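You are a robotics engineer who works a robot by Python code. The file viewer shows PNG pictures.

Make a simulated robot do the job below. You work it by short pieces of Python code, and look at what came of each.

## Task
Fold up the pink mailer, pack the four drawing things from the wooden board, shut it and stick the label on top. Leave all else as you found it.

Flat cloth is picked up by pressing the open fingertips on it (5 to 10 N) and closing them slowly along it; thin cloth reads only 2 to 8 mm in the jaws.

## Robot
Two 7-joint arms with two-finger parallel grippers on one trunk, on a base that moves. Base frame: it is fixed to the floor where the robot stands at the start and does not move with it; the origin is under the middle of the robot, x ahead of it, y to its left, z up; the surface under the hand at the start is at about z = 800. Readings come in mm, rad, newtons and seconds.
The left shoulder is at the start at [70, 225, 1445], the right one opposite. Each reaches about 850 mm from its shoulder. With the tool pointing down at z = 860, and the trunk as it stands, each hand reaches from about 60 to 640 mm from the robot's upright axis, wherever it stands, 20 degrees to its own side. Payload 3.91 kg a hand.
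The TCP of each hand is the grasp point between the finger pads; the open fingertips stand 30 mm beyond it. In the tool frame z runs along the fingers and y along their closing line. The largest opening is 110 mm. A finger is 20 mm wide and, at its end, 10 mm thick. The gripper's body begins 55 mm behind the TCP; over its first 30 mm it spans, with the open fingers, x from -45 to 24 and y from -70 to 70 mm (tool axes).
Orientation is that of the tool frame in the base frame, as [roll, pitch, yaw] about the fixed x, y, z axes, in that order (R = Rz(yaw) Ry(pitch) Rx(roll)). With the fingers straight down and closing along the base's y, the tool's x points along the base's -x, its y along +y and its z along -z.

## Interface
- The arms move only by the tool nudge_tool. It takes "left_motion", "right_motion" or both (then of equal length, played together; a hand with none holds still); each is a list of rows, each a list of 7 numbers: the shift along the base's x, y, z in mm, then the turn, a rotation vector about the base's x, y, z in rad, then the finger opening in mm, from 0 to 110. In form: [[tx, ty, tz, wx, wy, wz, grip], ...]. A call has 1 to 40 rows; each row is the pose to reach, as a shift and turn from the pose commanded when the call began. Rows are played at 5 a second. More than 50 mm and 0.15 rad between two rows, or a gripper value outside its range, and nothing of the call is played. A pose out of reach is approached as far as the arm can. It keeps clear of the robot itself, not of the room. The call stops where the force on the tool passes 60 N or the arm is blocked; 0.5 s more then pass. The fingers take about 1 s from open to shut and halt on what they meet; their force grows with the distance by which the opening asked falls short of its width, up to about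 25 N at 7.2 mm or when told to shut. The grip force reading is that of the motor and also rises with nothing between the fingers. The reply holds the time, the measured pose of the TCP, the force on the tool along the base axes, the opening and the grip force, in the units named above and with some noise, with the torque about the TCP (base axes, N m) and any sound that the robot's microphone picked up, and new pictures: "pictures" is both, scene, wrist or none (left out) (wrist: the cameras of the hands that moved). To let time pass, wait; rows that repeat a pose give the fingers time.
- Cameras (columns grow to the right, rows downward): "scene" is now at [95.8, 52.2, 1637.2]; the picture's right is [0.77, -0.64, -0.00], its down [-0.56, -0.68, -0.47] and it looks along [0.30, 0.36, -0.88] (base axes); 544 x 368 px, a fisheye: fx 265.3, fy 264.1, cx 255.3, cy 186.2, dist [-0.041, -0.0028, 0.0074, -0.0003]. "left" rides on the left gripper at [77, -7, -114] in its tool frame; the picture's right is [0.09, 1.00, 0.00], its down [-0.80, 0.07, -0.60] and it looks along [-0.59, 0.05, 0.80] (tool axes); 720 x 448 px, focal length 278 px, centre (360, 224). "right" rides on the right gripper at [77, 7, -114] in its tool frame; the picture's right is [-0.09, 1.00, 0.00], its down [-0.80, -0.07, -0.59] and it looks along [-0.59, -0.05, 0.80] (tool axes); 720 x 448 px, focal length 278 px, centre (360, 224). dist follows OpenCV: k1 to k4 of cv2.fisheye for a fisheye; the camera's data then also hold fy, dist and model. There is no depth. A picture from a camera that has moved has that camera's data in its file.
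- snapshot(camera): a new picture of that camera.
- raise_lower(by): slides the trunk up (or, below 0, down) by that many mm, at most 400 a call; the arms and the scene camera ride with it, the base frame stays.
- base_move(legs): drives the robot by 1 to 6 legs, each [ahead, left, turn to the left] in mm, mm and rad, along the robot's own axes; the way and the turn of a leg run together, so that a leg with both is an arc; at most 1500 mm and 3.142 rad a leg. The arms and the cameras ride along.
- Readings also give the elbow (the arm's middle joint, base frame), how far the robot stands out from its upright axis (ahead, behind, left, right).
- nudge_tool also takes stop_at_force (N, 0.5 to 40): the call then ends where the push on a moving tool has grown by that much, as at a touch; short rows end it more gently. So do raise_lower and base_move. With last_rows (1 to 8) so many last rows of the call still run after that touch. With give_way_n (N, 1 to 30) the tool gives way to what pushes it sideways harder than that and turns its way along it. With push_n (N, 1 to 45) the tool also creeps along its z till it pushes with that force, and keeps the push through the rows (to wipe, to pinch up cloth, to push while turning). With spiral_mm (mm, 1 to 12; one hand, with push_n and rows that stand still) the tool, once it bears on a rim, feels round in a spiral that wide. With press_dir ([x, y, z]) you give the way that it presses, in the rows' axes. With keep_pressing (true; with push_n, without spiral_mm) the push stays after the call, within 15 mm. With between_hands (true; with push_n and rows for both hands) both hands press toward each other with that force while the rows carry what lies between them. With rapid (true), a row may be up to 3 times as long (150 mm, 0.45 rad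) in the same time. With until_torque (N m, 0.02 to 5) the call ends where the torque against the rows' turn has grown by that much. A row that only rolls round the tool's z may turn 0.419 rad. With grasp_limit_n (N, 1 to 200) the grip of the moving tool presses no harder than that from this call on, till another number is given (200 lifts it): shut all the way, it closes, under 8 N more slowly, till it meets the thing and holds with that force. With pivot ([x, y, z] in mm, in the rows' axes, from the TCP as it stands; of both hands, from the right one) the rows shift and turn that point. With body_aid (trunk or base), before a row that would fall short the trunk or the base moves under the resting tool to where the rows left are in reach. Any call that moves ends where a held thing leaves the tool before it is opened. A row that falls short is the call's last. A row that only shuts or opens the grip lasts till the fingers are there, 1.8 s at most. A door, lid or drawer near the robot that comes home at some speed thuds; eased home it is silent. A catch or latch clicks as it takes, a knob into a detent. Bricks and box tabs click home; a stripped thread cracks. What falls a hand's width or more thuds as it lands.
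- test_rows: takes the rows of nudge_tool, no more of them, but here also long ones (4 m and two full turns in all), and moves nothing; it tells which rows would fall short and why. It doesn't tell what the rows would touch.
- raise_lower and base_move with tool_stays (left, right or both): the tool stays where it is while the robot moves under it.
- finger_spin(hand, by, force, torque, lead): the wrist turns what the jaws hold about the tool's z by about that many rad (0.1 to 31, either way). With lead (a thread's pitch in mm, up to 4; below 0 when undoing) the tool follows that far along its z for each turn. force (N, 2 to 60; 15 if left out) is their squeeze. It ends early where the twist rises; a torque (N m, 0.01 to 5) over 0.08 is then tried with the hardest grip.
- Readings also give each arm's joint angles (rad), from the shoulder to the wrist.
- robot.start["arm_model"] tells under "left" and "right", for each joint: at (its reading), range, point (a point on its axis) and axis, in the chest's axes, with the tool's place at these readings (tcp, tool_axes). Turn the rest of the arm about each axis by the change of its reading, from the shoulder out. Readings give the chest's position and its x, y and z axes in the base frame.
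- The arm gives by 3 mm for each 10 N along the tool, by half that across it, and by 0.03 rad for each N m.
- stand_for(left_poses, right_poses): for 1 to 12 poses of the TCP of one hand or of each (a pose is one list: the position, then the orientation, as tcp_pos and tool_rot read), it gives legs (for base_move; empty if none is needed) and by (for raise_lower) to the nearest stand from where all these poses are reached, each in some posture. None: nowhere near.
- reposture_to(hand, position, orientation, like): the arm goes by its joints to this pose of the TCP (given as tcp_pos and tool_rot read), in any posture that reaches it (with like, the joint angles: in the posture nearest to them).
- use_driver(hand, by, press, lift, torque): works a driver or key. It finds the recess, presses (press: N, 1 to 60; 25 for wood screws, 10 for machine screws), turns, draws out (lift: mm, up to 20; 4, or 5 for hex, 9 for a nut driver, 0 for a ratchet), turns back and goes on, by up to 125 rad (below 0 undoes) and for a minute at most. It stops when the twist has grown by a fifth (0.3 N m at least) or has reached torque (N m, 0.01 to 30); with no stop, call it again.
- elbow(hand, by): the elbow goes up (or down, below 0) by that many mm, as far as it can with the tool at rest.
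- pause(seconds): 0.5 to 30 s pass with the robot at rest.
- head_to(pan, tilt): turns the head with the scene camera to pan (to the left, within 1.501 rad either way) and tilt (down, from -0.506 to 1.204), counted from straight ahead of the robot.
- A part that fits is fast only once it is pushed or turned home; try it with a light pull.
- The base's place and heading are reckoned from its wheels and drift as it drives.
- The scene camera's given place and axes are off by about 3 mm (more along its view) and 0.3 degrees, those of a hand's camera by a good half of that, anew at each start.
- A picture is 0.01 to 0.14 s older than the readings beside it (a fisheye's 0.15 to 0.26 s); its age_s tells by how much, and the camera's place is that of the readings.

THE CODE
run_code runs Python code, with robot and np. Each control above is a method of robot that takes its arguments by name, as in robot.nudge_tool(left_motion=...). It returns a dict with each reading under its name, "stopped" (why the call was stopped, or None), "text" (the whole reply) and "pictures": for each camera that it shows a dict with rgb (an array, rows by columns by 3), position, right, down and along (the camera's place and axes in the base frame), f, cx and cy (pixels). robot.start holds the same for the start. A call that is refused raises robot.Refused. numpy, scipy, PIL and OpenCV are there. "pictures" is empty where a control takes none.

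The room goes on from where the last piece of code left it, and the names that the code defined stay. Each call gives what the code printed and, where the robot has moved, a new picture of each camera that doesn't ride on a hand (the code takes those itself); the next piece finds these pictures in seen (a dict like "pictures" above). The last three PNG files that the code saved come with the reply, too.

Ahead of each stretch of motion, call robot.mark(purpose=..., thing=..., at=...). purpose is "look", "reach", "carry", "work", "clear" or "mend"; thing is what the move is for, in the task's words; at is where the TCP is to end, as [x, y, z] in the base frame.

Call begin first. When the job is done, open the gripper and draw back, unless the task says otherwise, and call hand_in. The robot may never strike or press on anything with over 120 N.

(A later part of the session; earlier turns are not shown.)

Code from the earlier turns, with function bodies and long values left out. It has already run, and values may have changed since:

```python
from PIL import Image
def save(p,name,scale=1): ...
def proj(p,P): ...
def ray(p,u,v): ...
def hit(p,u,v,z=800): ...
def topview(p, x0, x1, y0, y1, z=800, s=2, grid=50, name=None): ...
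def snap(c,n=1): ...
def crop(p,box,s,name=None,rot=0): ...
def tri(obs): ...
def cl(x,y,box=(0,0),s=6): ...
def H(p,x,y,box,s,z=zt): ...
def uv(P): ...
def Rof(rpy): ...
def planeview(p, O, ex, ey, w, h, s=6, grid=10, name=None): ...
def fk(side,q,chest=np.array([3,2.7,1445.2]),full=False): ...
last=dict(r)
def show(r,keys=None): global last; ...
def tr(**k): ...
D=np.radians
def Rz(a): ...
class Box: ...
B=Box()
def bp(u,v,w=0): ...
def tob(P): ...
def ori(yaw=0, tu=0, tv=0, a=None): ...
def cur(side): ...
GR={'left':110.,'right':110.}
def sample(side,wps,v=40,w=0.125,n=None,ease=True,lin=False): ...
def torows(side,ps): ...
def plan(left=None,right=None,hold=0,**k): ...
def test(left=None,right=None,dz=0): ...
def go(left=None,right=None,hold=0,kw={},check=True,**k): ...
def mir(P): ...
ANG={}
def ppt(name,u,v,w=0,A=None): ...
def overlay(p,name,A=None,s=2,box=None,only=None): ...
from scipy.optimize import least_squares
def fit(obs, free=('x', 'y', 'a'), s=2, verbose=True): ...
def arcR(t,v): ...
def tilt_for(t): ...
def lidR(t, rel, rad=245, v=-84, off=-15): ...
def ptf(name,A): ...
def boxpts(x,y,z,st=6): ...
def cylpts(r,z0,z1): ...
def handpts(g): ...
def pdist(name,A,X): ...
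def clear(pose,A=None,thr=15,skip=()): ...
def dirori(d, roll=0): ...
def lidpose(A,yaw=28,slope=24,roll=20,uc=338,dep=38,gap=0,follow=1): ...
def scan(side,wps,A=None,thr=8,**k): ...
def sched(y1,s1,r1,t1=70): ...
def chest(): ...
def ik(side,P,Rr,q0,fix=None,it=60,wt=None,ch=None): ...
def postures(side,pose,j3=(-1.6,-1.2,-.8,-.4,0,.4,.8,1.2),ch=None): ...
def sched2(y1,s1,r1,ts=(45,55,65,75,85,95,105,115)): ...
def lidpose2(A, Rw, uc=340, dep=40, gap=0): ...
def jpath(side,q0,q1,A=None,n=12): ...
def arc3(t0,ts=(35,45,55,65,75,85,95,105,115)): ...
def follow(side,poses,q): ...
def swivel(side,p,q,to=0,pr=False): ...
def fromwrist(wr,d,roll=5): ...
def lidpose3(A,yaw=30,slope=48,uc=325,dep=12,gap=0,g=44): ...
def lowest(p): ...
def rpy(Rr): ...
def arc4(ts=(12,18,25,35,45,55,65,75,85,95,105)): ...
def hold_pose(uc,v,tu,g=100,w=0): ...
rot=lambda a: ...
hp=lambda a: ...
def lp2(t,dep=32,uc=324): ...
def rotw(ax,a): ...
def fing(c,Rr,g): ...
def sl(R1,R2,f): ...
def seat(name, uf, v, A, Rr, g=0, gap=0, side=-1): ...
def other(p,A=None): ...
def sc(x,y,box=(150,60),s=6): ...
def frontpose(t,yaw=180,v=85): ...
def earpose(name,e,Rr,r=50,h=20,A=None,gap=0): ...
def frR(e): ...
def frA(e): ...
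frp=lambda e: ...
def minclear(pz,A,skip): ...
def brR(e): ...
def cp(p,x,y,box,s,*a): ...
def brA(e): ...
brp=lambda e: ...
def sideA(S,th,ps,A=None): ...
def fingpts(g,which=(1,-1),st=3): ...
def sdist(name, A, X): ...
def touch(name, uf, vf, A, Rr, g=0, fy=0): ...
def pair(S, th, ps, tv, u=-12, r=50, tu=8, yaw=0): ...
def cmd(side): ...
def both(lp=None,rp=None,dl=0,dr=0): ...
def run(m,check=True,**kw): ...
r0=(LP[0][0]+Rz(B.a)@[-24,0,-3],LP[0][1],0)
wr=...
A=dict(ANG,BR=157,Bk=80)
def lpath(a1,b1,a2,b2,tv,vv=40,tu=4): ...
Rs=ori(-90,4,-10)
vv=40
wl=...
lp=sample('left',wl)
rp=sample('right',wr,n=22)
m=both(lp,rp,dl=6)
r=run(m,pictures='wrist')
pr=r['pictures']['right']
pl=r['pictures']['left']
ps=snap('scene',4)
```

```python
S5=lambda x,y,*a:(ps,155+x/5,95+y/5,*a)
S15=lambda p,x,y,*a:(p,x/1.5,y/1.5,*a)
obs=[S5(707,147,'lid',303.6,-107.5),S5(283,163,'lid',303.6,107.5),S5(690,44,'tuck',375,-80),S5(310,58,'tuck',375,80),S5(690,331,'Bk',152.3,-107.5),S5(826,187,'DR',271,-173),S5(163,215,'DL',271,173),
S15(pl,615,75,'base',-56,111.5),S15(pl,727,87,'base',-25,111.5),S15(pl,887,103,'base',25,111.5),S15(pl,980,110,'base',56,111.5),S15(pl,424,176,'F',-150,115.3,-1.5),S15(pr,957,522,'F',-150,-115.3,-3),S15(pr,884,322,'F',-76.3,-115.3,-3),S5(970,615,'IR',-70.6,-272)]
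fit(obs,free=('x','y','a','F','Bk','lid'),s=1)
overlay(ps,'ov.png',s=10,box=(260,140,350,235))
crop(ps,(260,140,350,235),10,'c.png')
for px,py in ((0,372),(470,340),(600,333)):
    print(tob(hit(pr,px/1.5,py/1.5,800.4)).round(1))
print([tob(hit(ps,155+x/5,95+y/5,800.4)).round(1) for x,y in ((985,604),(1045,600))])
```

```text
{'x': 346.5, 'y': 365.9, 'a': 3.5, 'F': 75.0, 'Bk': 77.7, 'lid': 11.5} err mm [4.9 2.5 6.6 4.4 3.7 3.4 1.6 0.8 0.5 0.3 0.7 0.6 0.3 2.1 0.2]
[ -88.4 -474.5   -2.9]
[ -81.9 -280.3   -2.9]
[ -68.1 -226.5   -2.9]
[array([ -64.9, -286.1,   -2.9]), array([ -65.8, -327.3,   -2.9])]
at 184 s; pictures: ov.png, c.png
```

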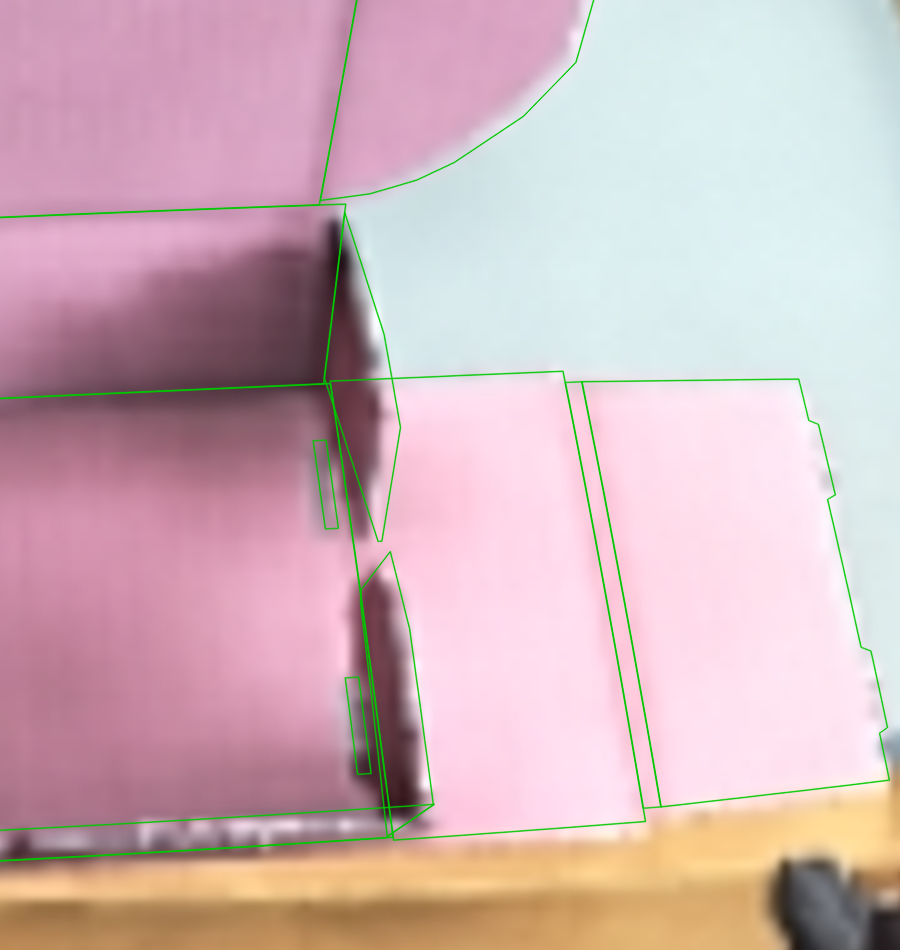

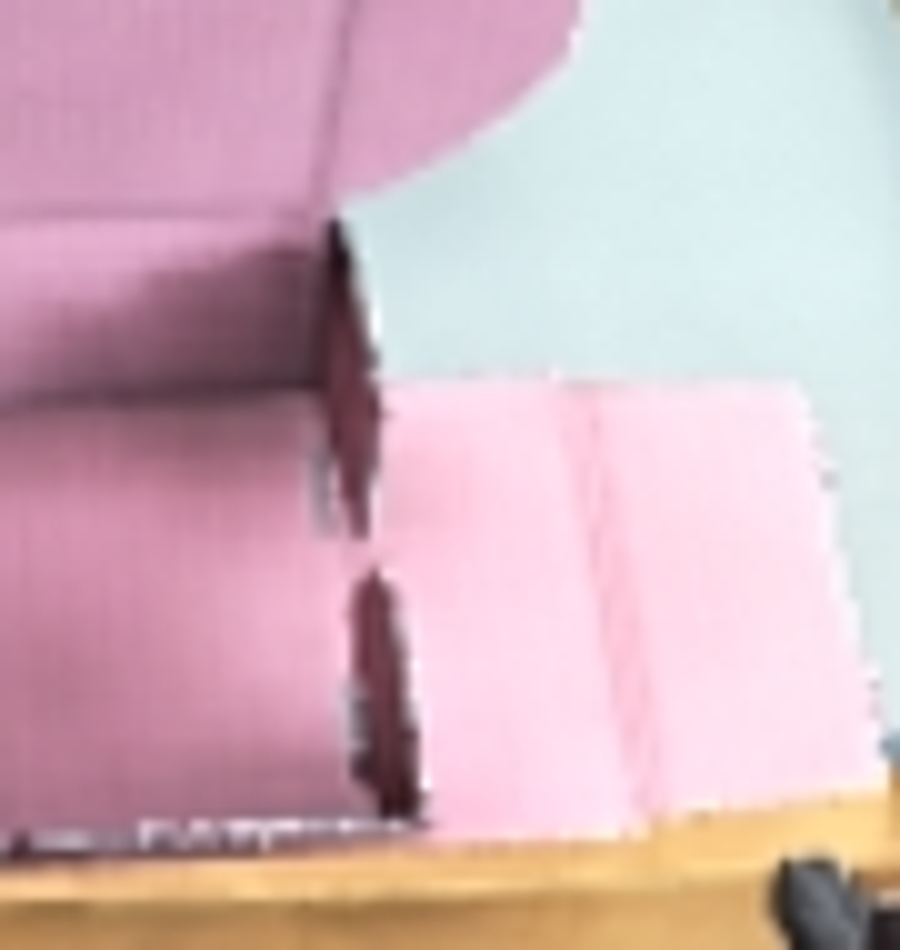

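```python
ANG.update(FR=91,BR=89)
PL,RL=cur('left');t=tob(PL);ui=t[0]+48
AU=dict(ANG,F=88)
lift=[(0,0,ori(0,50,0),-67),(8,7,ori(0,52,6),-63),(16,14,ori(0,50,16),-54),(27,23,ori(0,42,32),-45),(40,36,ori(0,26,54),-34),(50,56,ori(0,12,64),-22)]
LP=[touch('IR',u,-247,sideA('R',th,ps_,AU),Rr) for th,ps_,Rr,u in lift]
print([tob(x[0]).round() for x in LP])
robot.mark(purpose='work',thing='right side wall of the pink mailer',at=list(map(float,LP[-1][0]-30*LP[-1][1][:,2])))
r=go([(bp(ui-30.5,t[1],-4),ori(-90,0,-10),61)],[(LP[0][0]+[0,0,-2],LP[0][1],0)],n=6,ease=False)
ANG['F']=88
overlay(snap('left',2),'l.png',s=1.5)
if last['stopped'] is None and last['left_contact_force'][2]>10:
    r=go(right=LP[1:],v=22,kw=dict(pictures='wrist'))
    A=sideA('R',50,56);pr=r['pictures']['right'];ps=snap('scene',4)
    overlay(pr,'r.png',A=A,s=1.5);overlay(ps,'ov.png',A=A,s=5,box=(155,95,385,260))
```

```text
[array([ -67., -247.,  -19.]), array([ -63., -251.,    1.]), array([ -54., -253.,   20.]), array([ -45., -235.,   62.]), array([ -34., -200.,   98.]), array([ -22., -159.,  111.])]
rows 6
t 185.5 stopped: None
left [290.8, 410.5, 832.4] [3.128, 0.173, 1.628] F [-2.9, 2.4, 16.2] T [0.14, -0.49, 0.08] open 60.5 0.1 q [1.155, 0.471, -1.752, 1.607, -1.033, -0.319, 1.093] elb [198.8, 711.3, 1189.1]
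right [271.1, 114.4, 803.0] [3.142, 0.871, -3.088] F [-0.3, 0.4, -0.7] T [-0.01, 0.0, 0.0] open 0.1 19.2 q [-0.099, 1.04, -1.065, 1.874, 0.579, -0.515, 0.923] elb [-53.8, -107.3, 1138.7]
  > left joints allow a turn about the tool's z of: [4.538, -2.269]
  > right joints allow a turn about the tool's z of: [2.967, -4.189]
  tip left [-52.5  42.7  -0.4]
  tip right [ -67.5 -246.6  -19.6]
rows 12
t 188.9 stopped: None
left [295.6, 410.0, 833.3] [3.123, 0.177, 1.629] F [2.7, 0.7, 14.5] T [0.1, -0.58, 0.05] open 61.3 1.1 q [1.157, 0.473, -1.751, 1.611, -1.028, -0.323, 1.089] elb [200.4, 714.5, 1191.3]
right [332.4, 179.3, 926.8] [2.012, 0.172, 3.093] F [0.7, -0.5, -0.4] T [-0.03, -0.01, 0.01] open 0.1 19.6 q [0.459, 1.089, -0.89, 1.583, -0.77, 0.628, 1.805] elb [31.5, -117.0, 1176.9]
  > right joints allow a turn about the tool's z of: [1.571, -5.411]
  tip right [ -20.2 -158.7  110.9]
at 189 s; pictures: scene, l.png, r.png, ov.png
```

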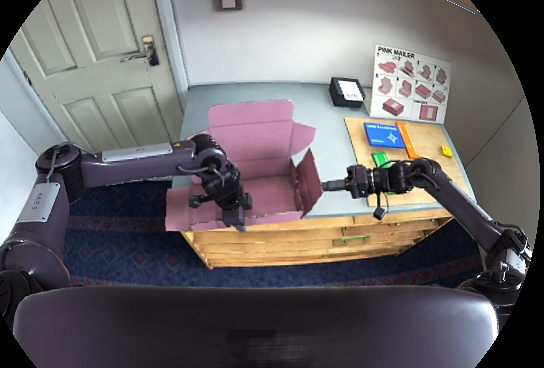

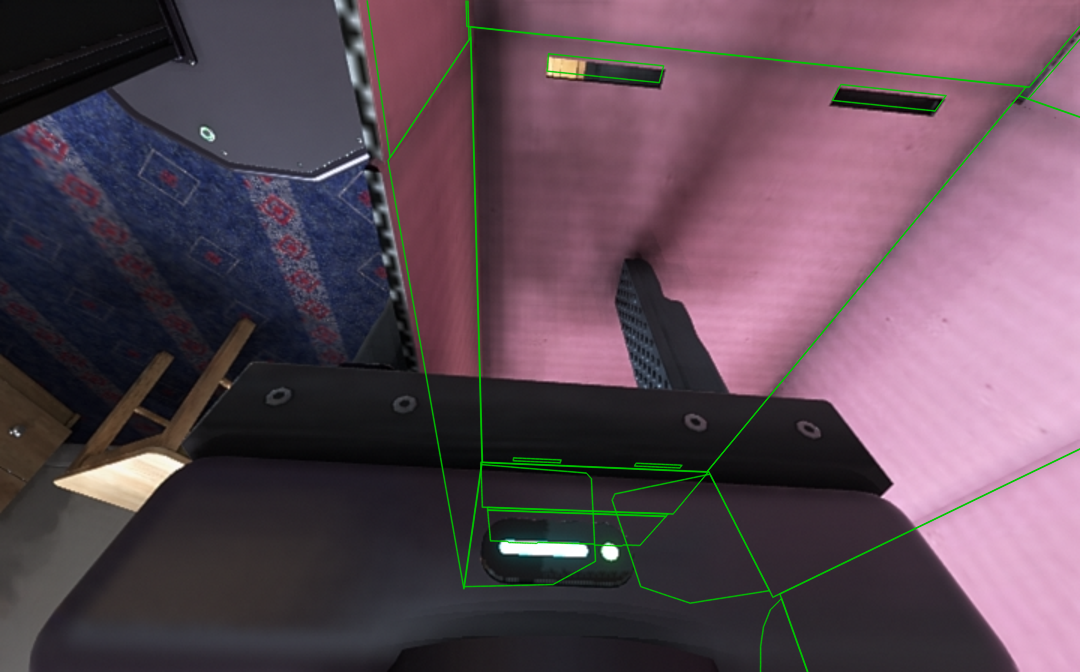

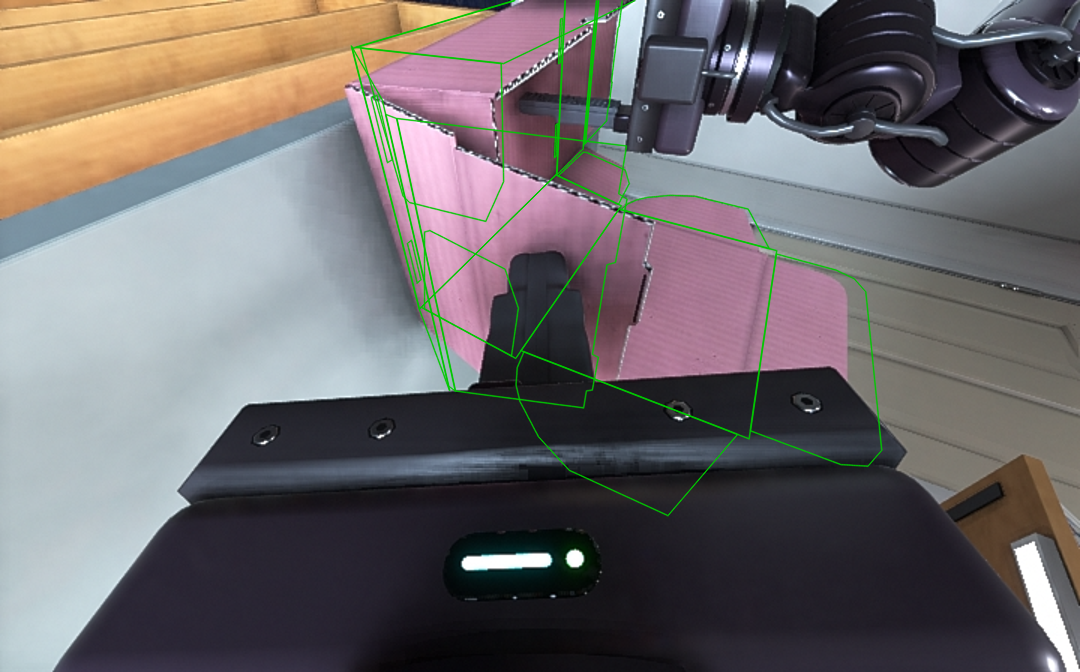

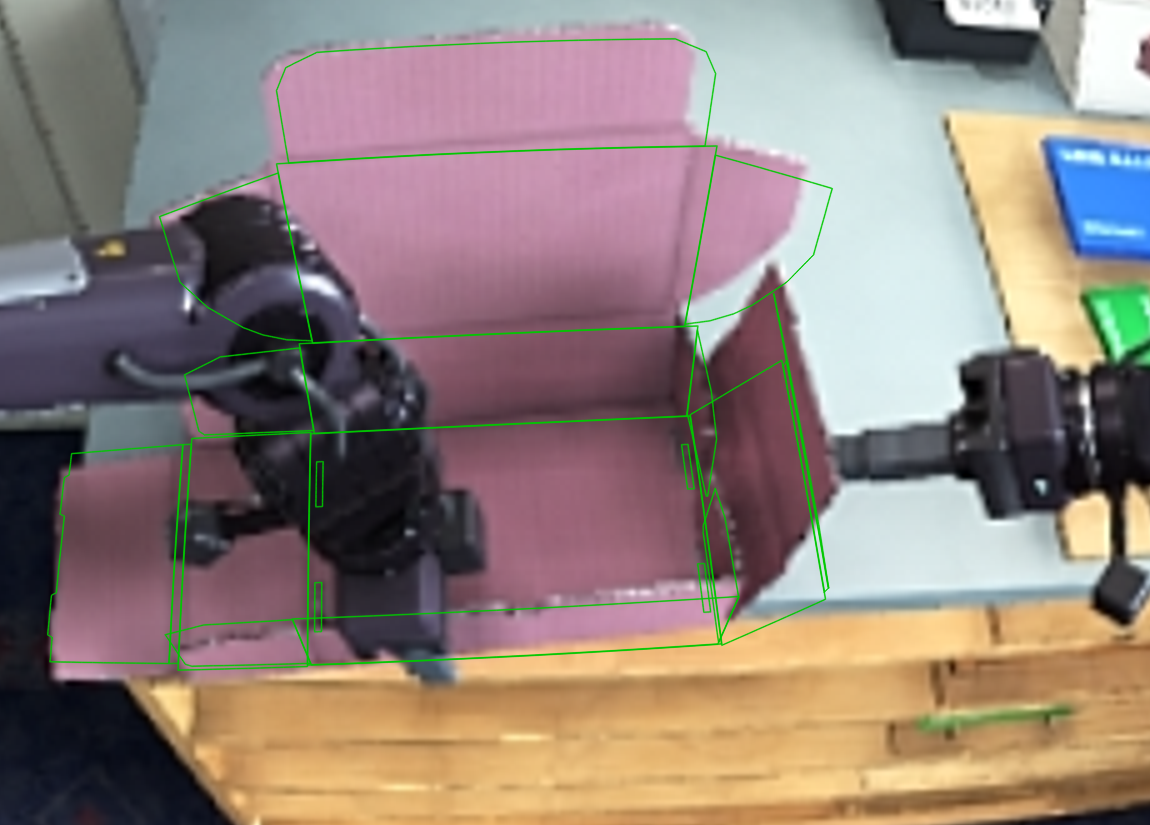

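```python
pl=snap('left',3)
def fit2(obs,free,s=1):
    def setp(x):
        for k,val in zip(free,x):
            if k=='x':B.c[0]=val
            elif k=='y':B.c[1]=val
            elif k=='z':B.c[2]=val
            elif k=='a':B.a=D(val)
            elif k[:2]=='ps': ANG['S'+k[2]]=ANG['I'+k[2]]=val/2
            else: ANG[k]=val
    x0=[{'x':B.c[0],'y':B.c[1],'z':B.c[2],'a':np.degrees(B.a)}.get(k,ANG.get(k,0)) if k[:2]!='ps' else 2*ANG.get('S'+k[2],0) for k in free]
    def res(x):
        setp(x);o=[]
        for ob in obs:
            p,px,py,n,u,v=ob[:6];X=ppt(n,u,v,ob[6] if len(ob)>6 else 0);d=ray(p,px/s-.5,py/s-.5);e=X-p['position'];o+=list((e-(e@d)*d)*(.5 if p['rgb'].shape[1]==544 else 1))
        return np.array(o)
    sol=least_squares(res,x0,loss='soft_l1',f_scale=1.5);e=res(sol.x).reshape(-1,3)
    print({k:round(float(v),1) for k,v in zip(free,sol.x)},'err mm',np.linalg.norm(e,axis=1).round(1))
ANG.update(OR=65,SR=10,IR=10)
obs=[S15(pr,349,87,'base',-77,-117.5,-1.5),S15(pr,455,133,'OR',-77.2,-193,-1.5),S15(pr,652,223,'IR',-70.6,-272,-1.5),S15(pr,645,262,'IR',-55,-272,-1.5),S15(pr,632,325,'IR',-26,-272,-1.5),S15(pr,495,97,'F',-150,-115.3,-1.5),
S5(773,262,'IR',70.6,-272),S5(836,485,'IR',-70.6,-272),S5(680,400,'base',76.3,-115.3),S5(688,122,'lid',303.6,-107.5),S5(808,162,'DR',271,-173),S5(52,680,'IL',-70.6,272),S5(60,468,'IL',70.6,272),S5(678,314,'Bk',152.3,-107.5)]
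fit2(obs,('x','y','a','F','Bk','lid','OR','psR'))
overlay(pr,'r.png',s=1.5);overlay(pl,'l.png',s=1.5);overlay(ps,'ov.png',s=5,box=(155,95,385,260))
print(tob(cur('left')[0]),tob(cur('right')[0]))
```

```text
{'x': 352.1, 'y': 366.4, 'a': 7.1, 'F': 86.8, 'Bk': 80.9, 'lid': 4.7, 'OR': 71.2, 'psR': 10.6} err mm [1.7 1.3 0.8 0.3 1.3 1.3 2.6 1.5 1.3 2.6 1.3 1.3 1.4 1.5]
[-50.46242423  44.99364158   0.47381354] [ -36.00192956 -156.84187718  110.87818586]
at 189 s; pictures: r.png, l.png, ov.png
```

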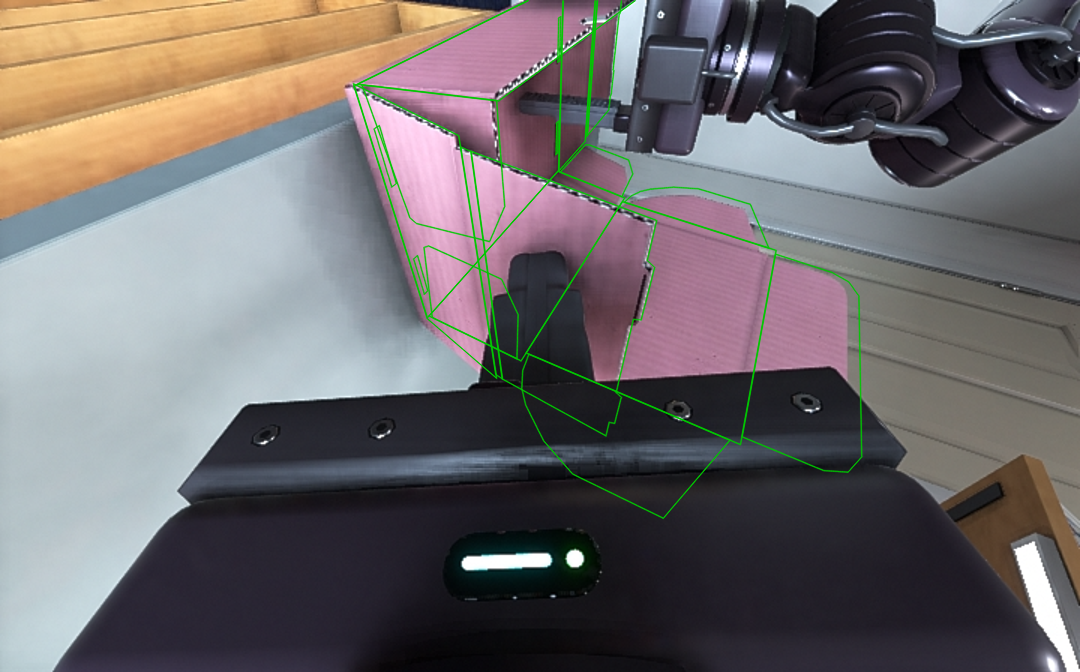

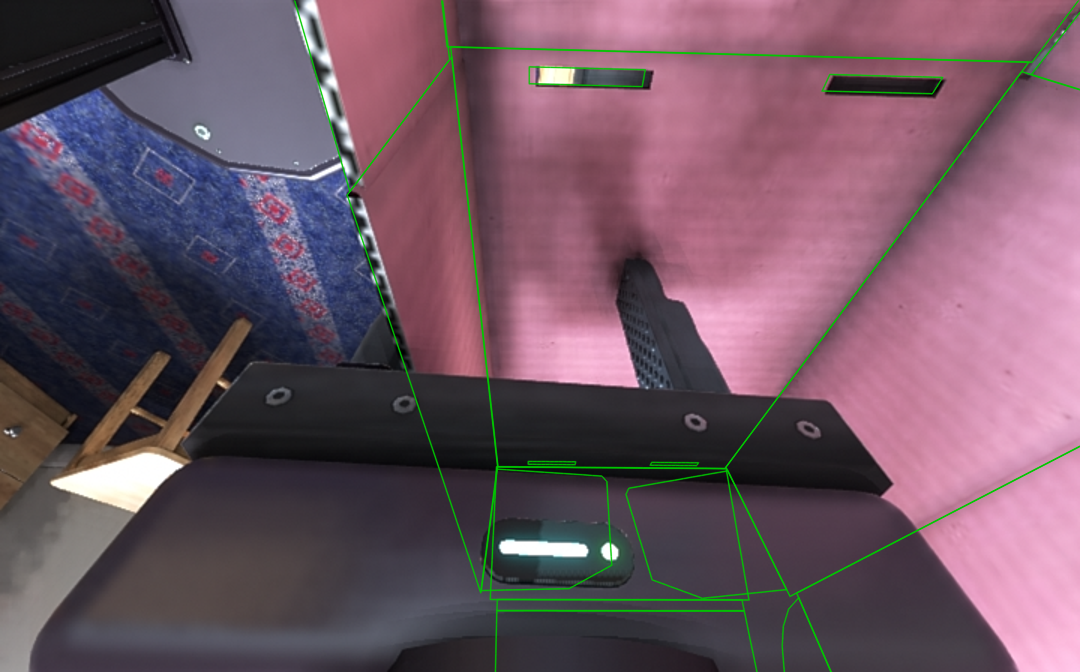

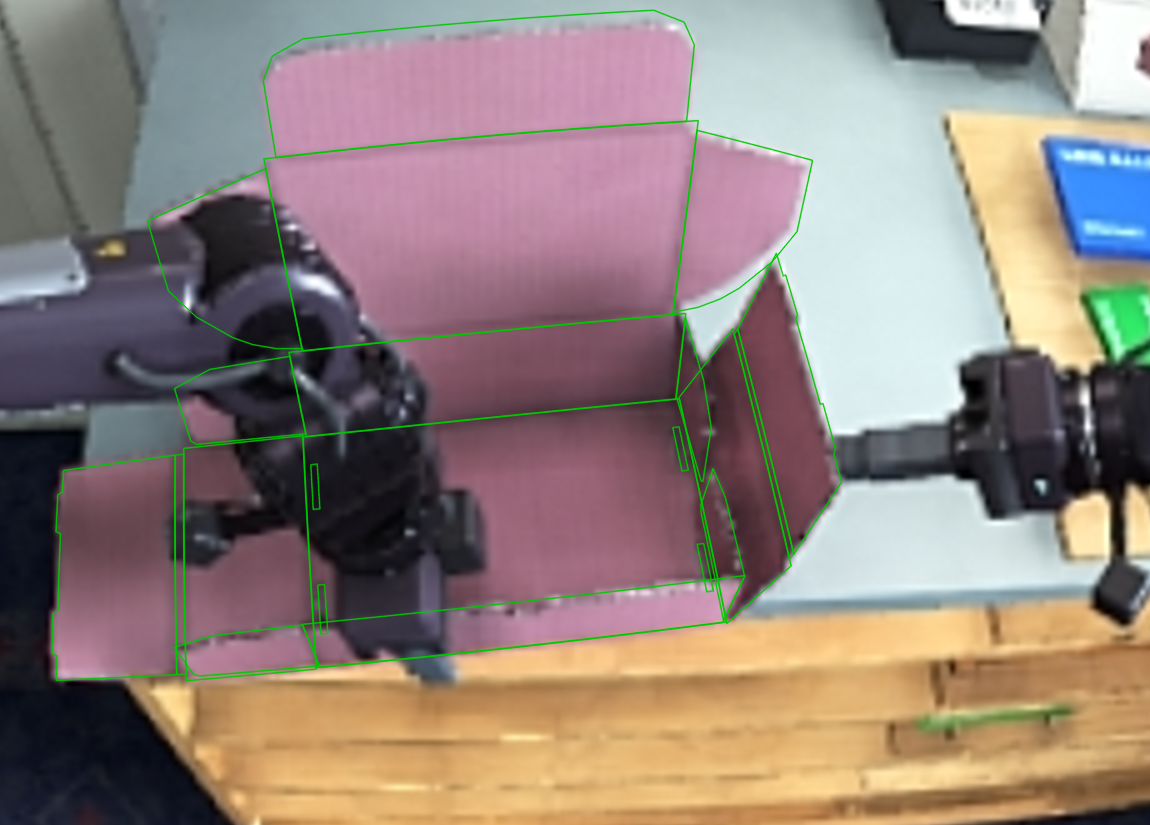

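```python
ANG['lid']=7;ANG['Bk']=80
U=-31
w=[touch('IR',U-3,-(198.5+42),sideA('R',81,16),ori(0,10,63),30,1)]
for th,ps_,tv,rr in [(89,32,57,47),(90,55,46,50),(90,80,33,50),(90,102,22,50)]:
    w.append(pair('R',th,ps_,tv,u=U,r=rr))
for x,(th,ps_) in zip(w,[(81,16),(89,32),(90,55),(90,80),(90,102)]): print(tob(x[0]).round(),round(x[2]),clear(x,sideA('R',th,ps_),12))
robot.mark(purpose='work',thing='right inner wall of the pink mailer',at=list(map(float,w[-1][0]-30*w[-1][1][:,2])))
r=go(right=w,v=15,w=.09,kw=dict(pictures='wrist',stop_at_force=10))
A=sideA('R',90,102);pr=r['pictures']['right'];ps=snap('scene',4);pl=snap('left',2)
overlay(pr,'r.png',A=A,s=1.5);overlay(ps,'ov.png',A=A,s=5,box=(155,95,385,260));overlay(pl,'l.png',A=A,s=1.5)
```

```text
[ -32. -138.  106.] 30 {'fing-IR': 0.0}
[ -30. -107.  107.] 30 {'fing-OR': 9.7, 'fing-SR': 3.7, 'fing-IR': 0.0}
[ -29. -100.   89.] 60 {'fing-FR': 3.1, 'fing-OR': 0.2, 'fing-SR': 7.1, 'fing-IR': 0.0}
[-30. -95.  75.] 62 {'fing-FR': 3.3, 'fing-OR': 0.3, 'fing-SR': 11.2, 'fing-IR': 0.0}
[-30. -94.  62.] 58 {'fing-FR': 3.0, 'fing-OR': 0.1, 'fing-SR': 10.9, 'fing-IR': 0.0}
rows 12
t 193.7 stopped: stopped in row 12 (right hand): the force on the tool changed by as much as was asked; the commanded pose now lies on the row's line, as far along as the tool got
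left [296.1, 410.2, 833.3] [3.117, 0.177, 1.627] F [-1.4, -0.9, 2.4] T [0.0, -0.14, 0.01] open 60.8 0.2 q [1.155, 0.473, -1.752, 1.613, -1.021, -0.332, 1.089] elb [200.4, 714.5, 1191.3]
right [331.7, 257.7, 897.2] [2.72, 0.14, -3.049] F [1.0, 0.4, 3.2] T [0.13, 0.04, -0.03] open 57.4 0.7 q [0.791, 0.831, -1.122, 1.761, -1.107, -0.253, 2.098] elb [113.3, -64.7, 1160.1]
  > right joints allow a turn about the tool's z of: [1.047, -5.585]
  > stopped in row 12 (right hand): the force on the tool changed by as much as was asked; the commanded pose now lies on the row's line, as far along as the tool got
  tip right [-29.6 -93.2  66.8]
at 194 s; pictures: scene, r.png, ov.png, l.png
```

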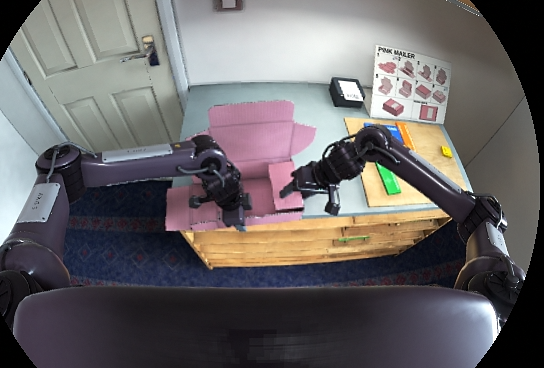

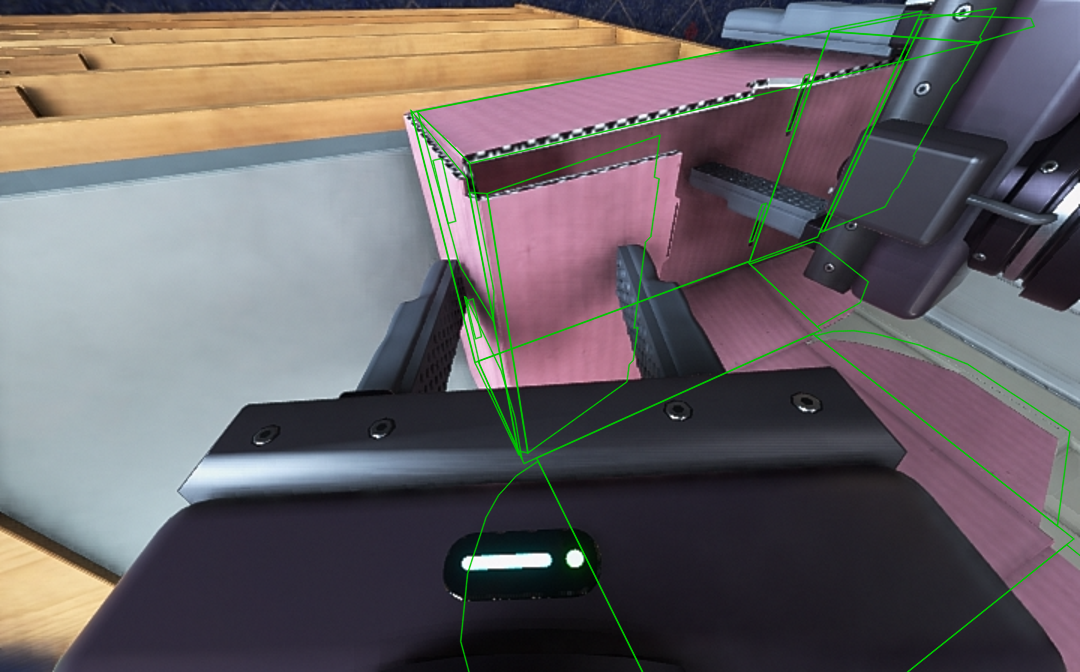

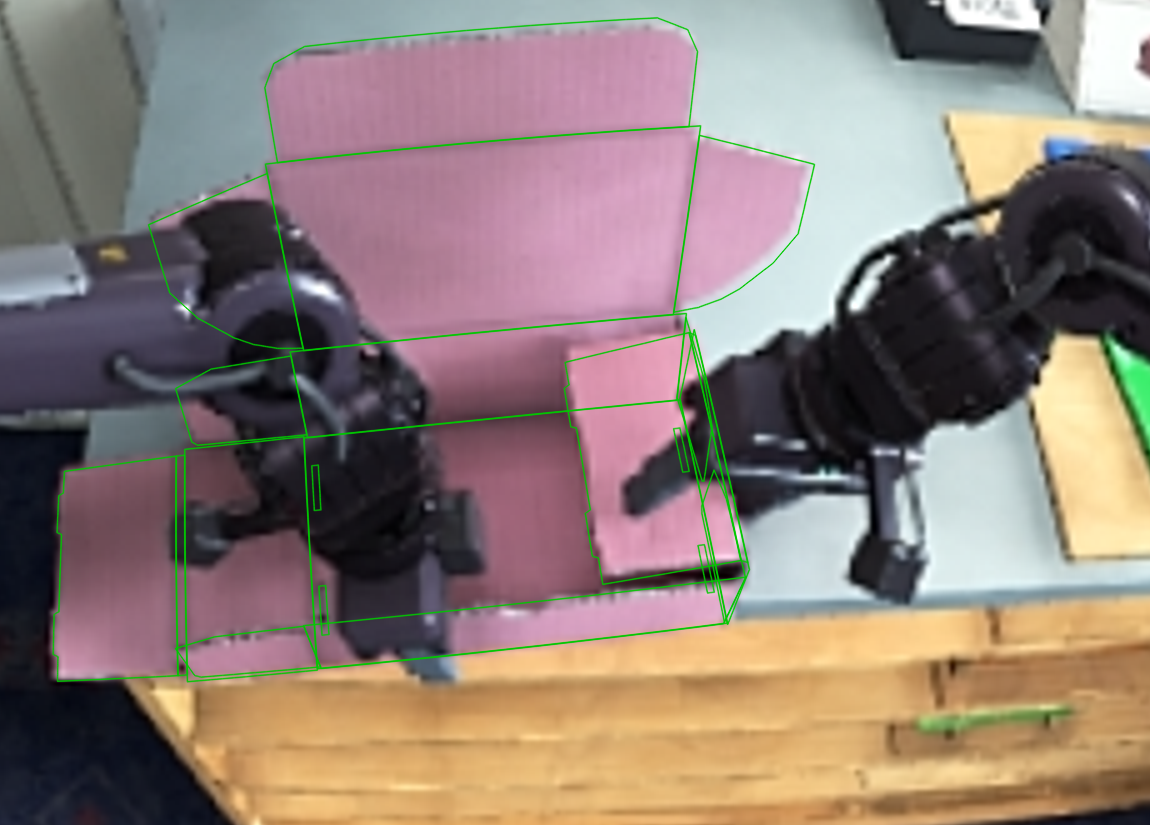

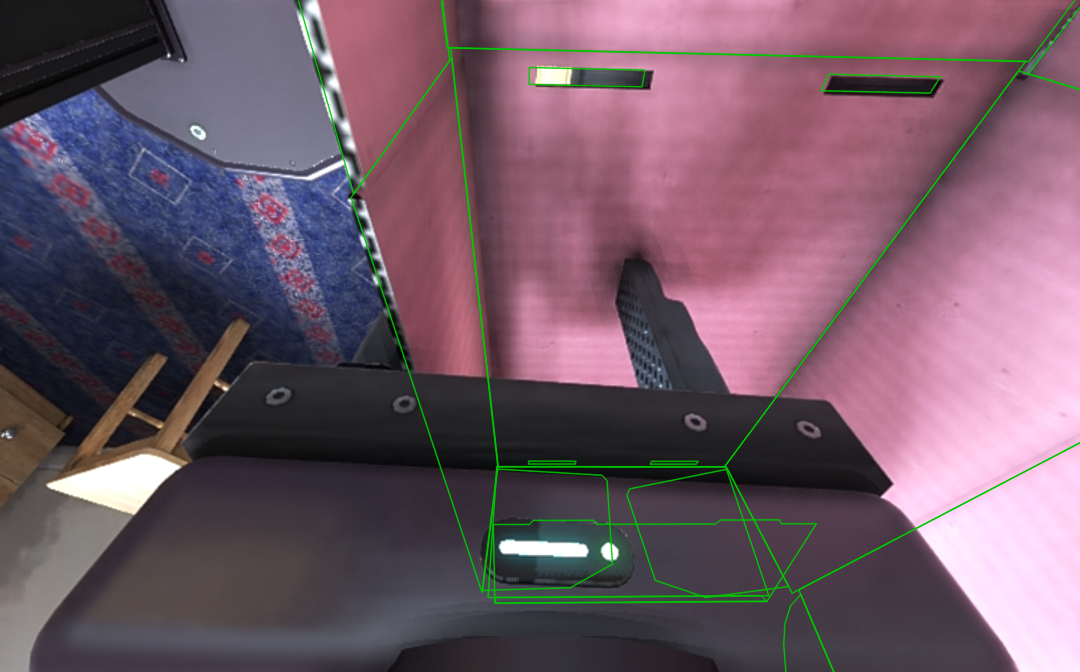

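```python
pr=snap('right',8);ps=snap('scene',12)
im=Image.fromarray((255*(pr['rgb']/255.)**.6).astype(np.uint8)).crop((255,50,475,270)).resize((1100,1100),Image.BICUBIC);im.save('c.png')
im=Image.fromarray((255*(ps['rgb']/255.)**.7).astype(np.uint8)).crop((245,140,325,230)).resize((960,1080),Image.BICUBIC);im.save('c2.png')
```

```text
at 194 s; pictures: c.png, c2.png
```

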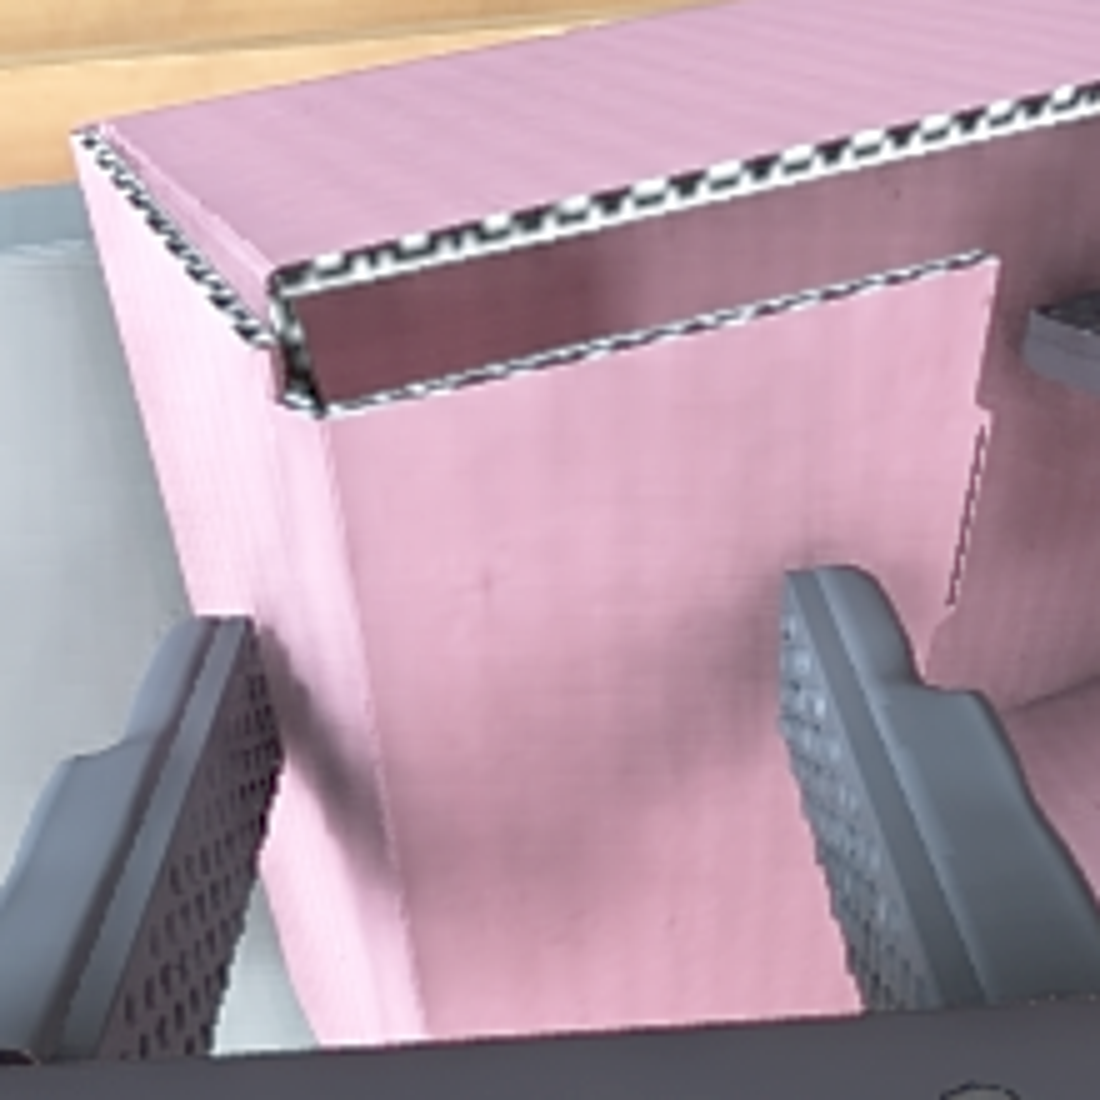

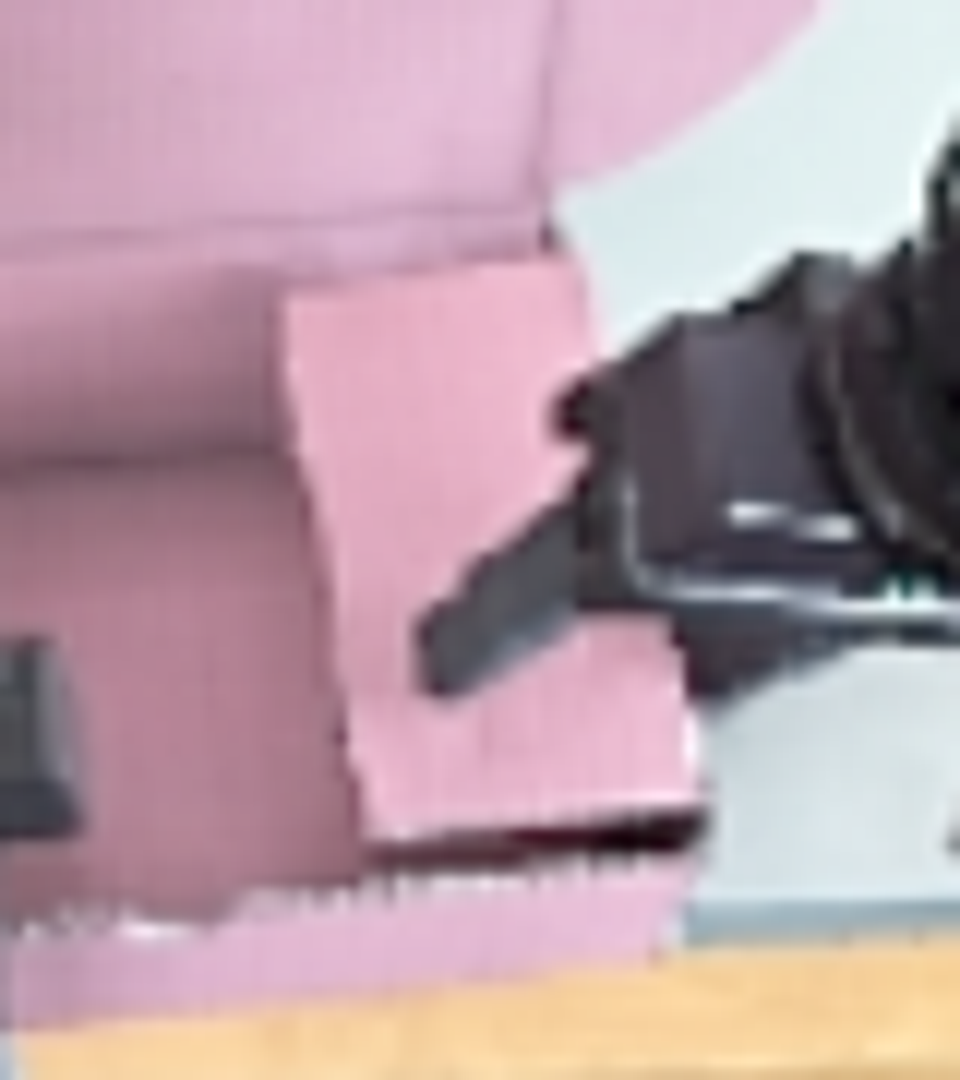

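```python
PL,RL=cur('left');PR,RR=cur('right')
r=go([(PL+[0,0,-4],RL,61)],[(PR+Rz(B.a)@[0,-1,-5],RR,57.5)],n=6,ease=False,hold=3,kw=dict(pictures='wrist'))
A=sideA('R',90,98);pr=r['pictures']['right'];ps=snap('scene',6)
overlay(pr,'r.png',A=A,s=1.5);overlay(ps,'ov.png',A=A,s=5,box=(155,95,385,260))
```

```text
rows 9
t 195.6 stopped: None
left [296.0, 408.2, 832.8] [3.112, 0.175, 1.626] F [-0.9, 2.7, 10.5] T [0.1, -0.24, 0.08] open 60.4 0.1 q [1.154, 0.469, -1.752, 1.609, -1.021, -0.337, 1.089] elb [196.7, 710.8, 1191.7]
right [331.2, 255.0, 893.7] [2.701, 0.135, -3.053] F [1.8, -0.4, 4.9] T [0.19, 0.06, -0.07] open 57.6 1.0 q [0.777, 0.833, -1.121, 1.744, -1.087, -0.236, 2.079] elb [110.4, -67.9, 1157.4]
  > left joints allow a turn about the tool's z of: [4.538, -2.269]
  > right joints allow a turn about the tool's z of: [1.047, -5.585]
  tip left [-50.   43.2  -0. ]
  tip right [-30.5 -95.3  63.5]
at 196 s; pictures: scene, r.png, ov.png
```

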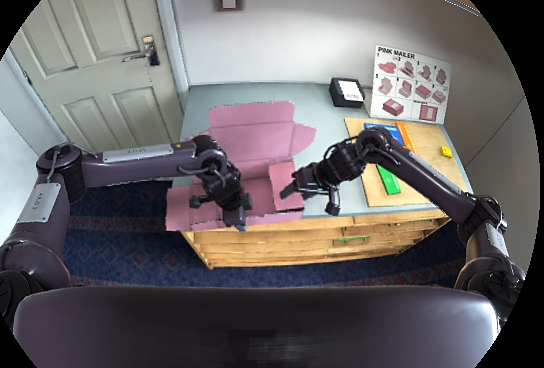

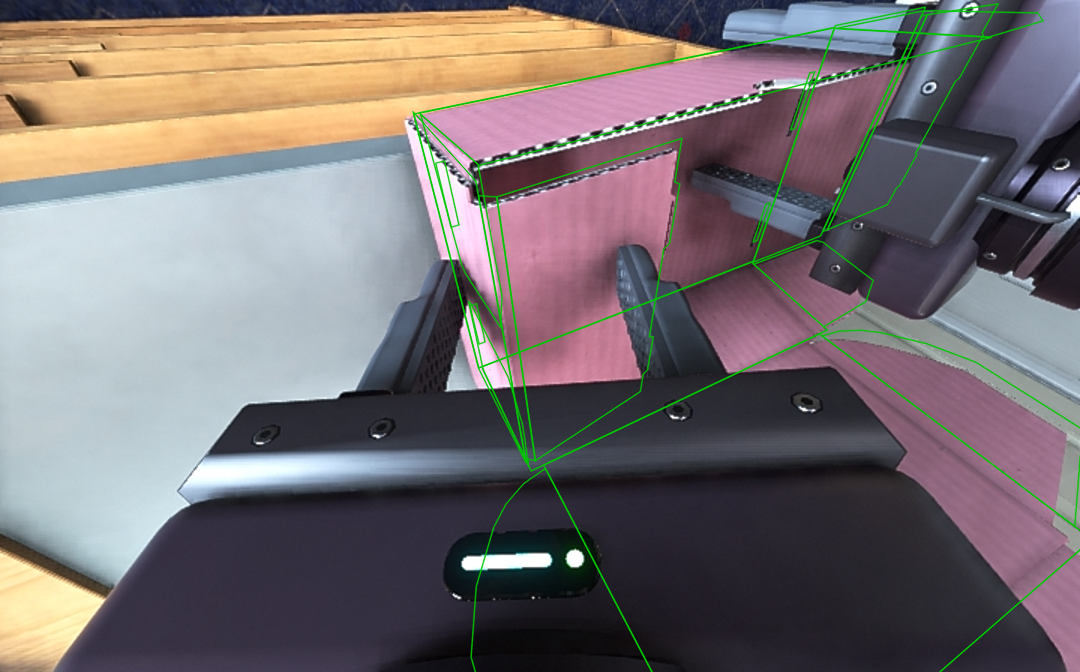

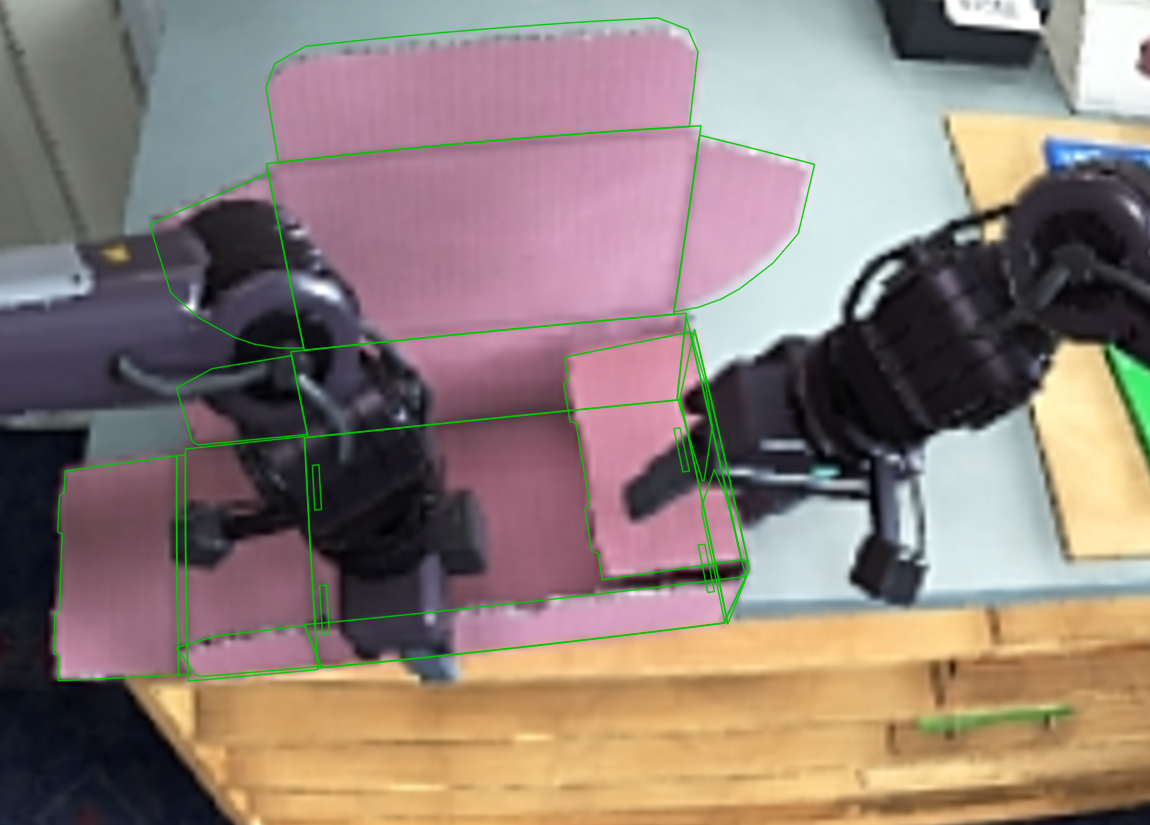

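```python
def quant(ps,g0,st=3.3):
    out=[];g=g0
    for P,Rr,gg in ps:
        if abs(gg-g)>=st*.75: g=gg if abs(gg-g)>=st else g+np.sign(gg-g)*st
        out.append((P,Rr,float(np.clip(g,0,110))))
    return out
w=[pair('R',90,ps_,tv,u=U,r=50) for ps_,tv in [(104,21),(114,16),(125,11),(136,6)]]
for x in w: print(tob(x[0]).round(),round(x[2]))
rp=quant(sample('right',w,n=16),GR['right'])
r=run(both(None,rp),pictures='wrist',stop_at_force=13)
A=sideA('R',90,136);pr=r['pictures']['right'];ps=snap('scene',6)
overlay(pr,'r.png',A=A,s=1.5);overlay(ps,'ov.png',A=A,s=5,box=(155,95,385,260))
```

```text
[-30. -94.  61.] 57
[-30. -94.  55.] 54
[-31. -96.  49.] 50
[-31. -99.  44.] 44
rows 16
t 198.3 stopped: stopped in row 11 (right hand): the force on the tool changed by as much as was asked; the commanded pose now lies on the row's line, as far along as the tool got
left [296.5, 408.8, 833.8] [3.109, 0.172, 1.63] F [-0.9, 0.4, 2.5] T [0.03, -0.04, 0.04] open 60.9 0.1 q [1.154, 0.469, -1.752, 1.611, -1.023, -0.344, 1.094] elb [196.7, 710.8, 1191.7]
right [332.2, 259.8, 894.3] [2.877, 0.138, -3.032] F [-0.5, -2.0, 3.1] T [0.05, 0.05, 0.0] open 52.2 3.1 q [0.848, 0.744, -1.171, 1.744, -1.22, -0.412, 2.19] elb [132.8, -46.9, 1160.0]
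  > right joints allow a turn about the tool's z of: [0.873, -5.76]
  > stopped in row 11 (right hand): the force on the tool changed by as much as was asked; the commanded pose now lies on the row's line, as far along as the tool got
  tip right [-28.9 -95.5  62.3]
at 198 s; pictures: scene, r.png, ov.png
```

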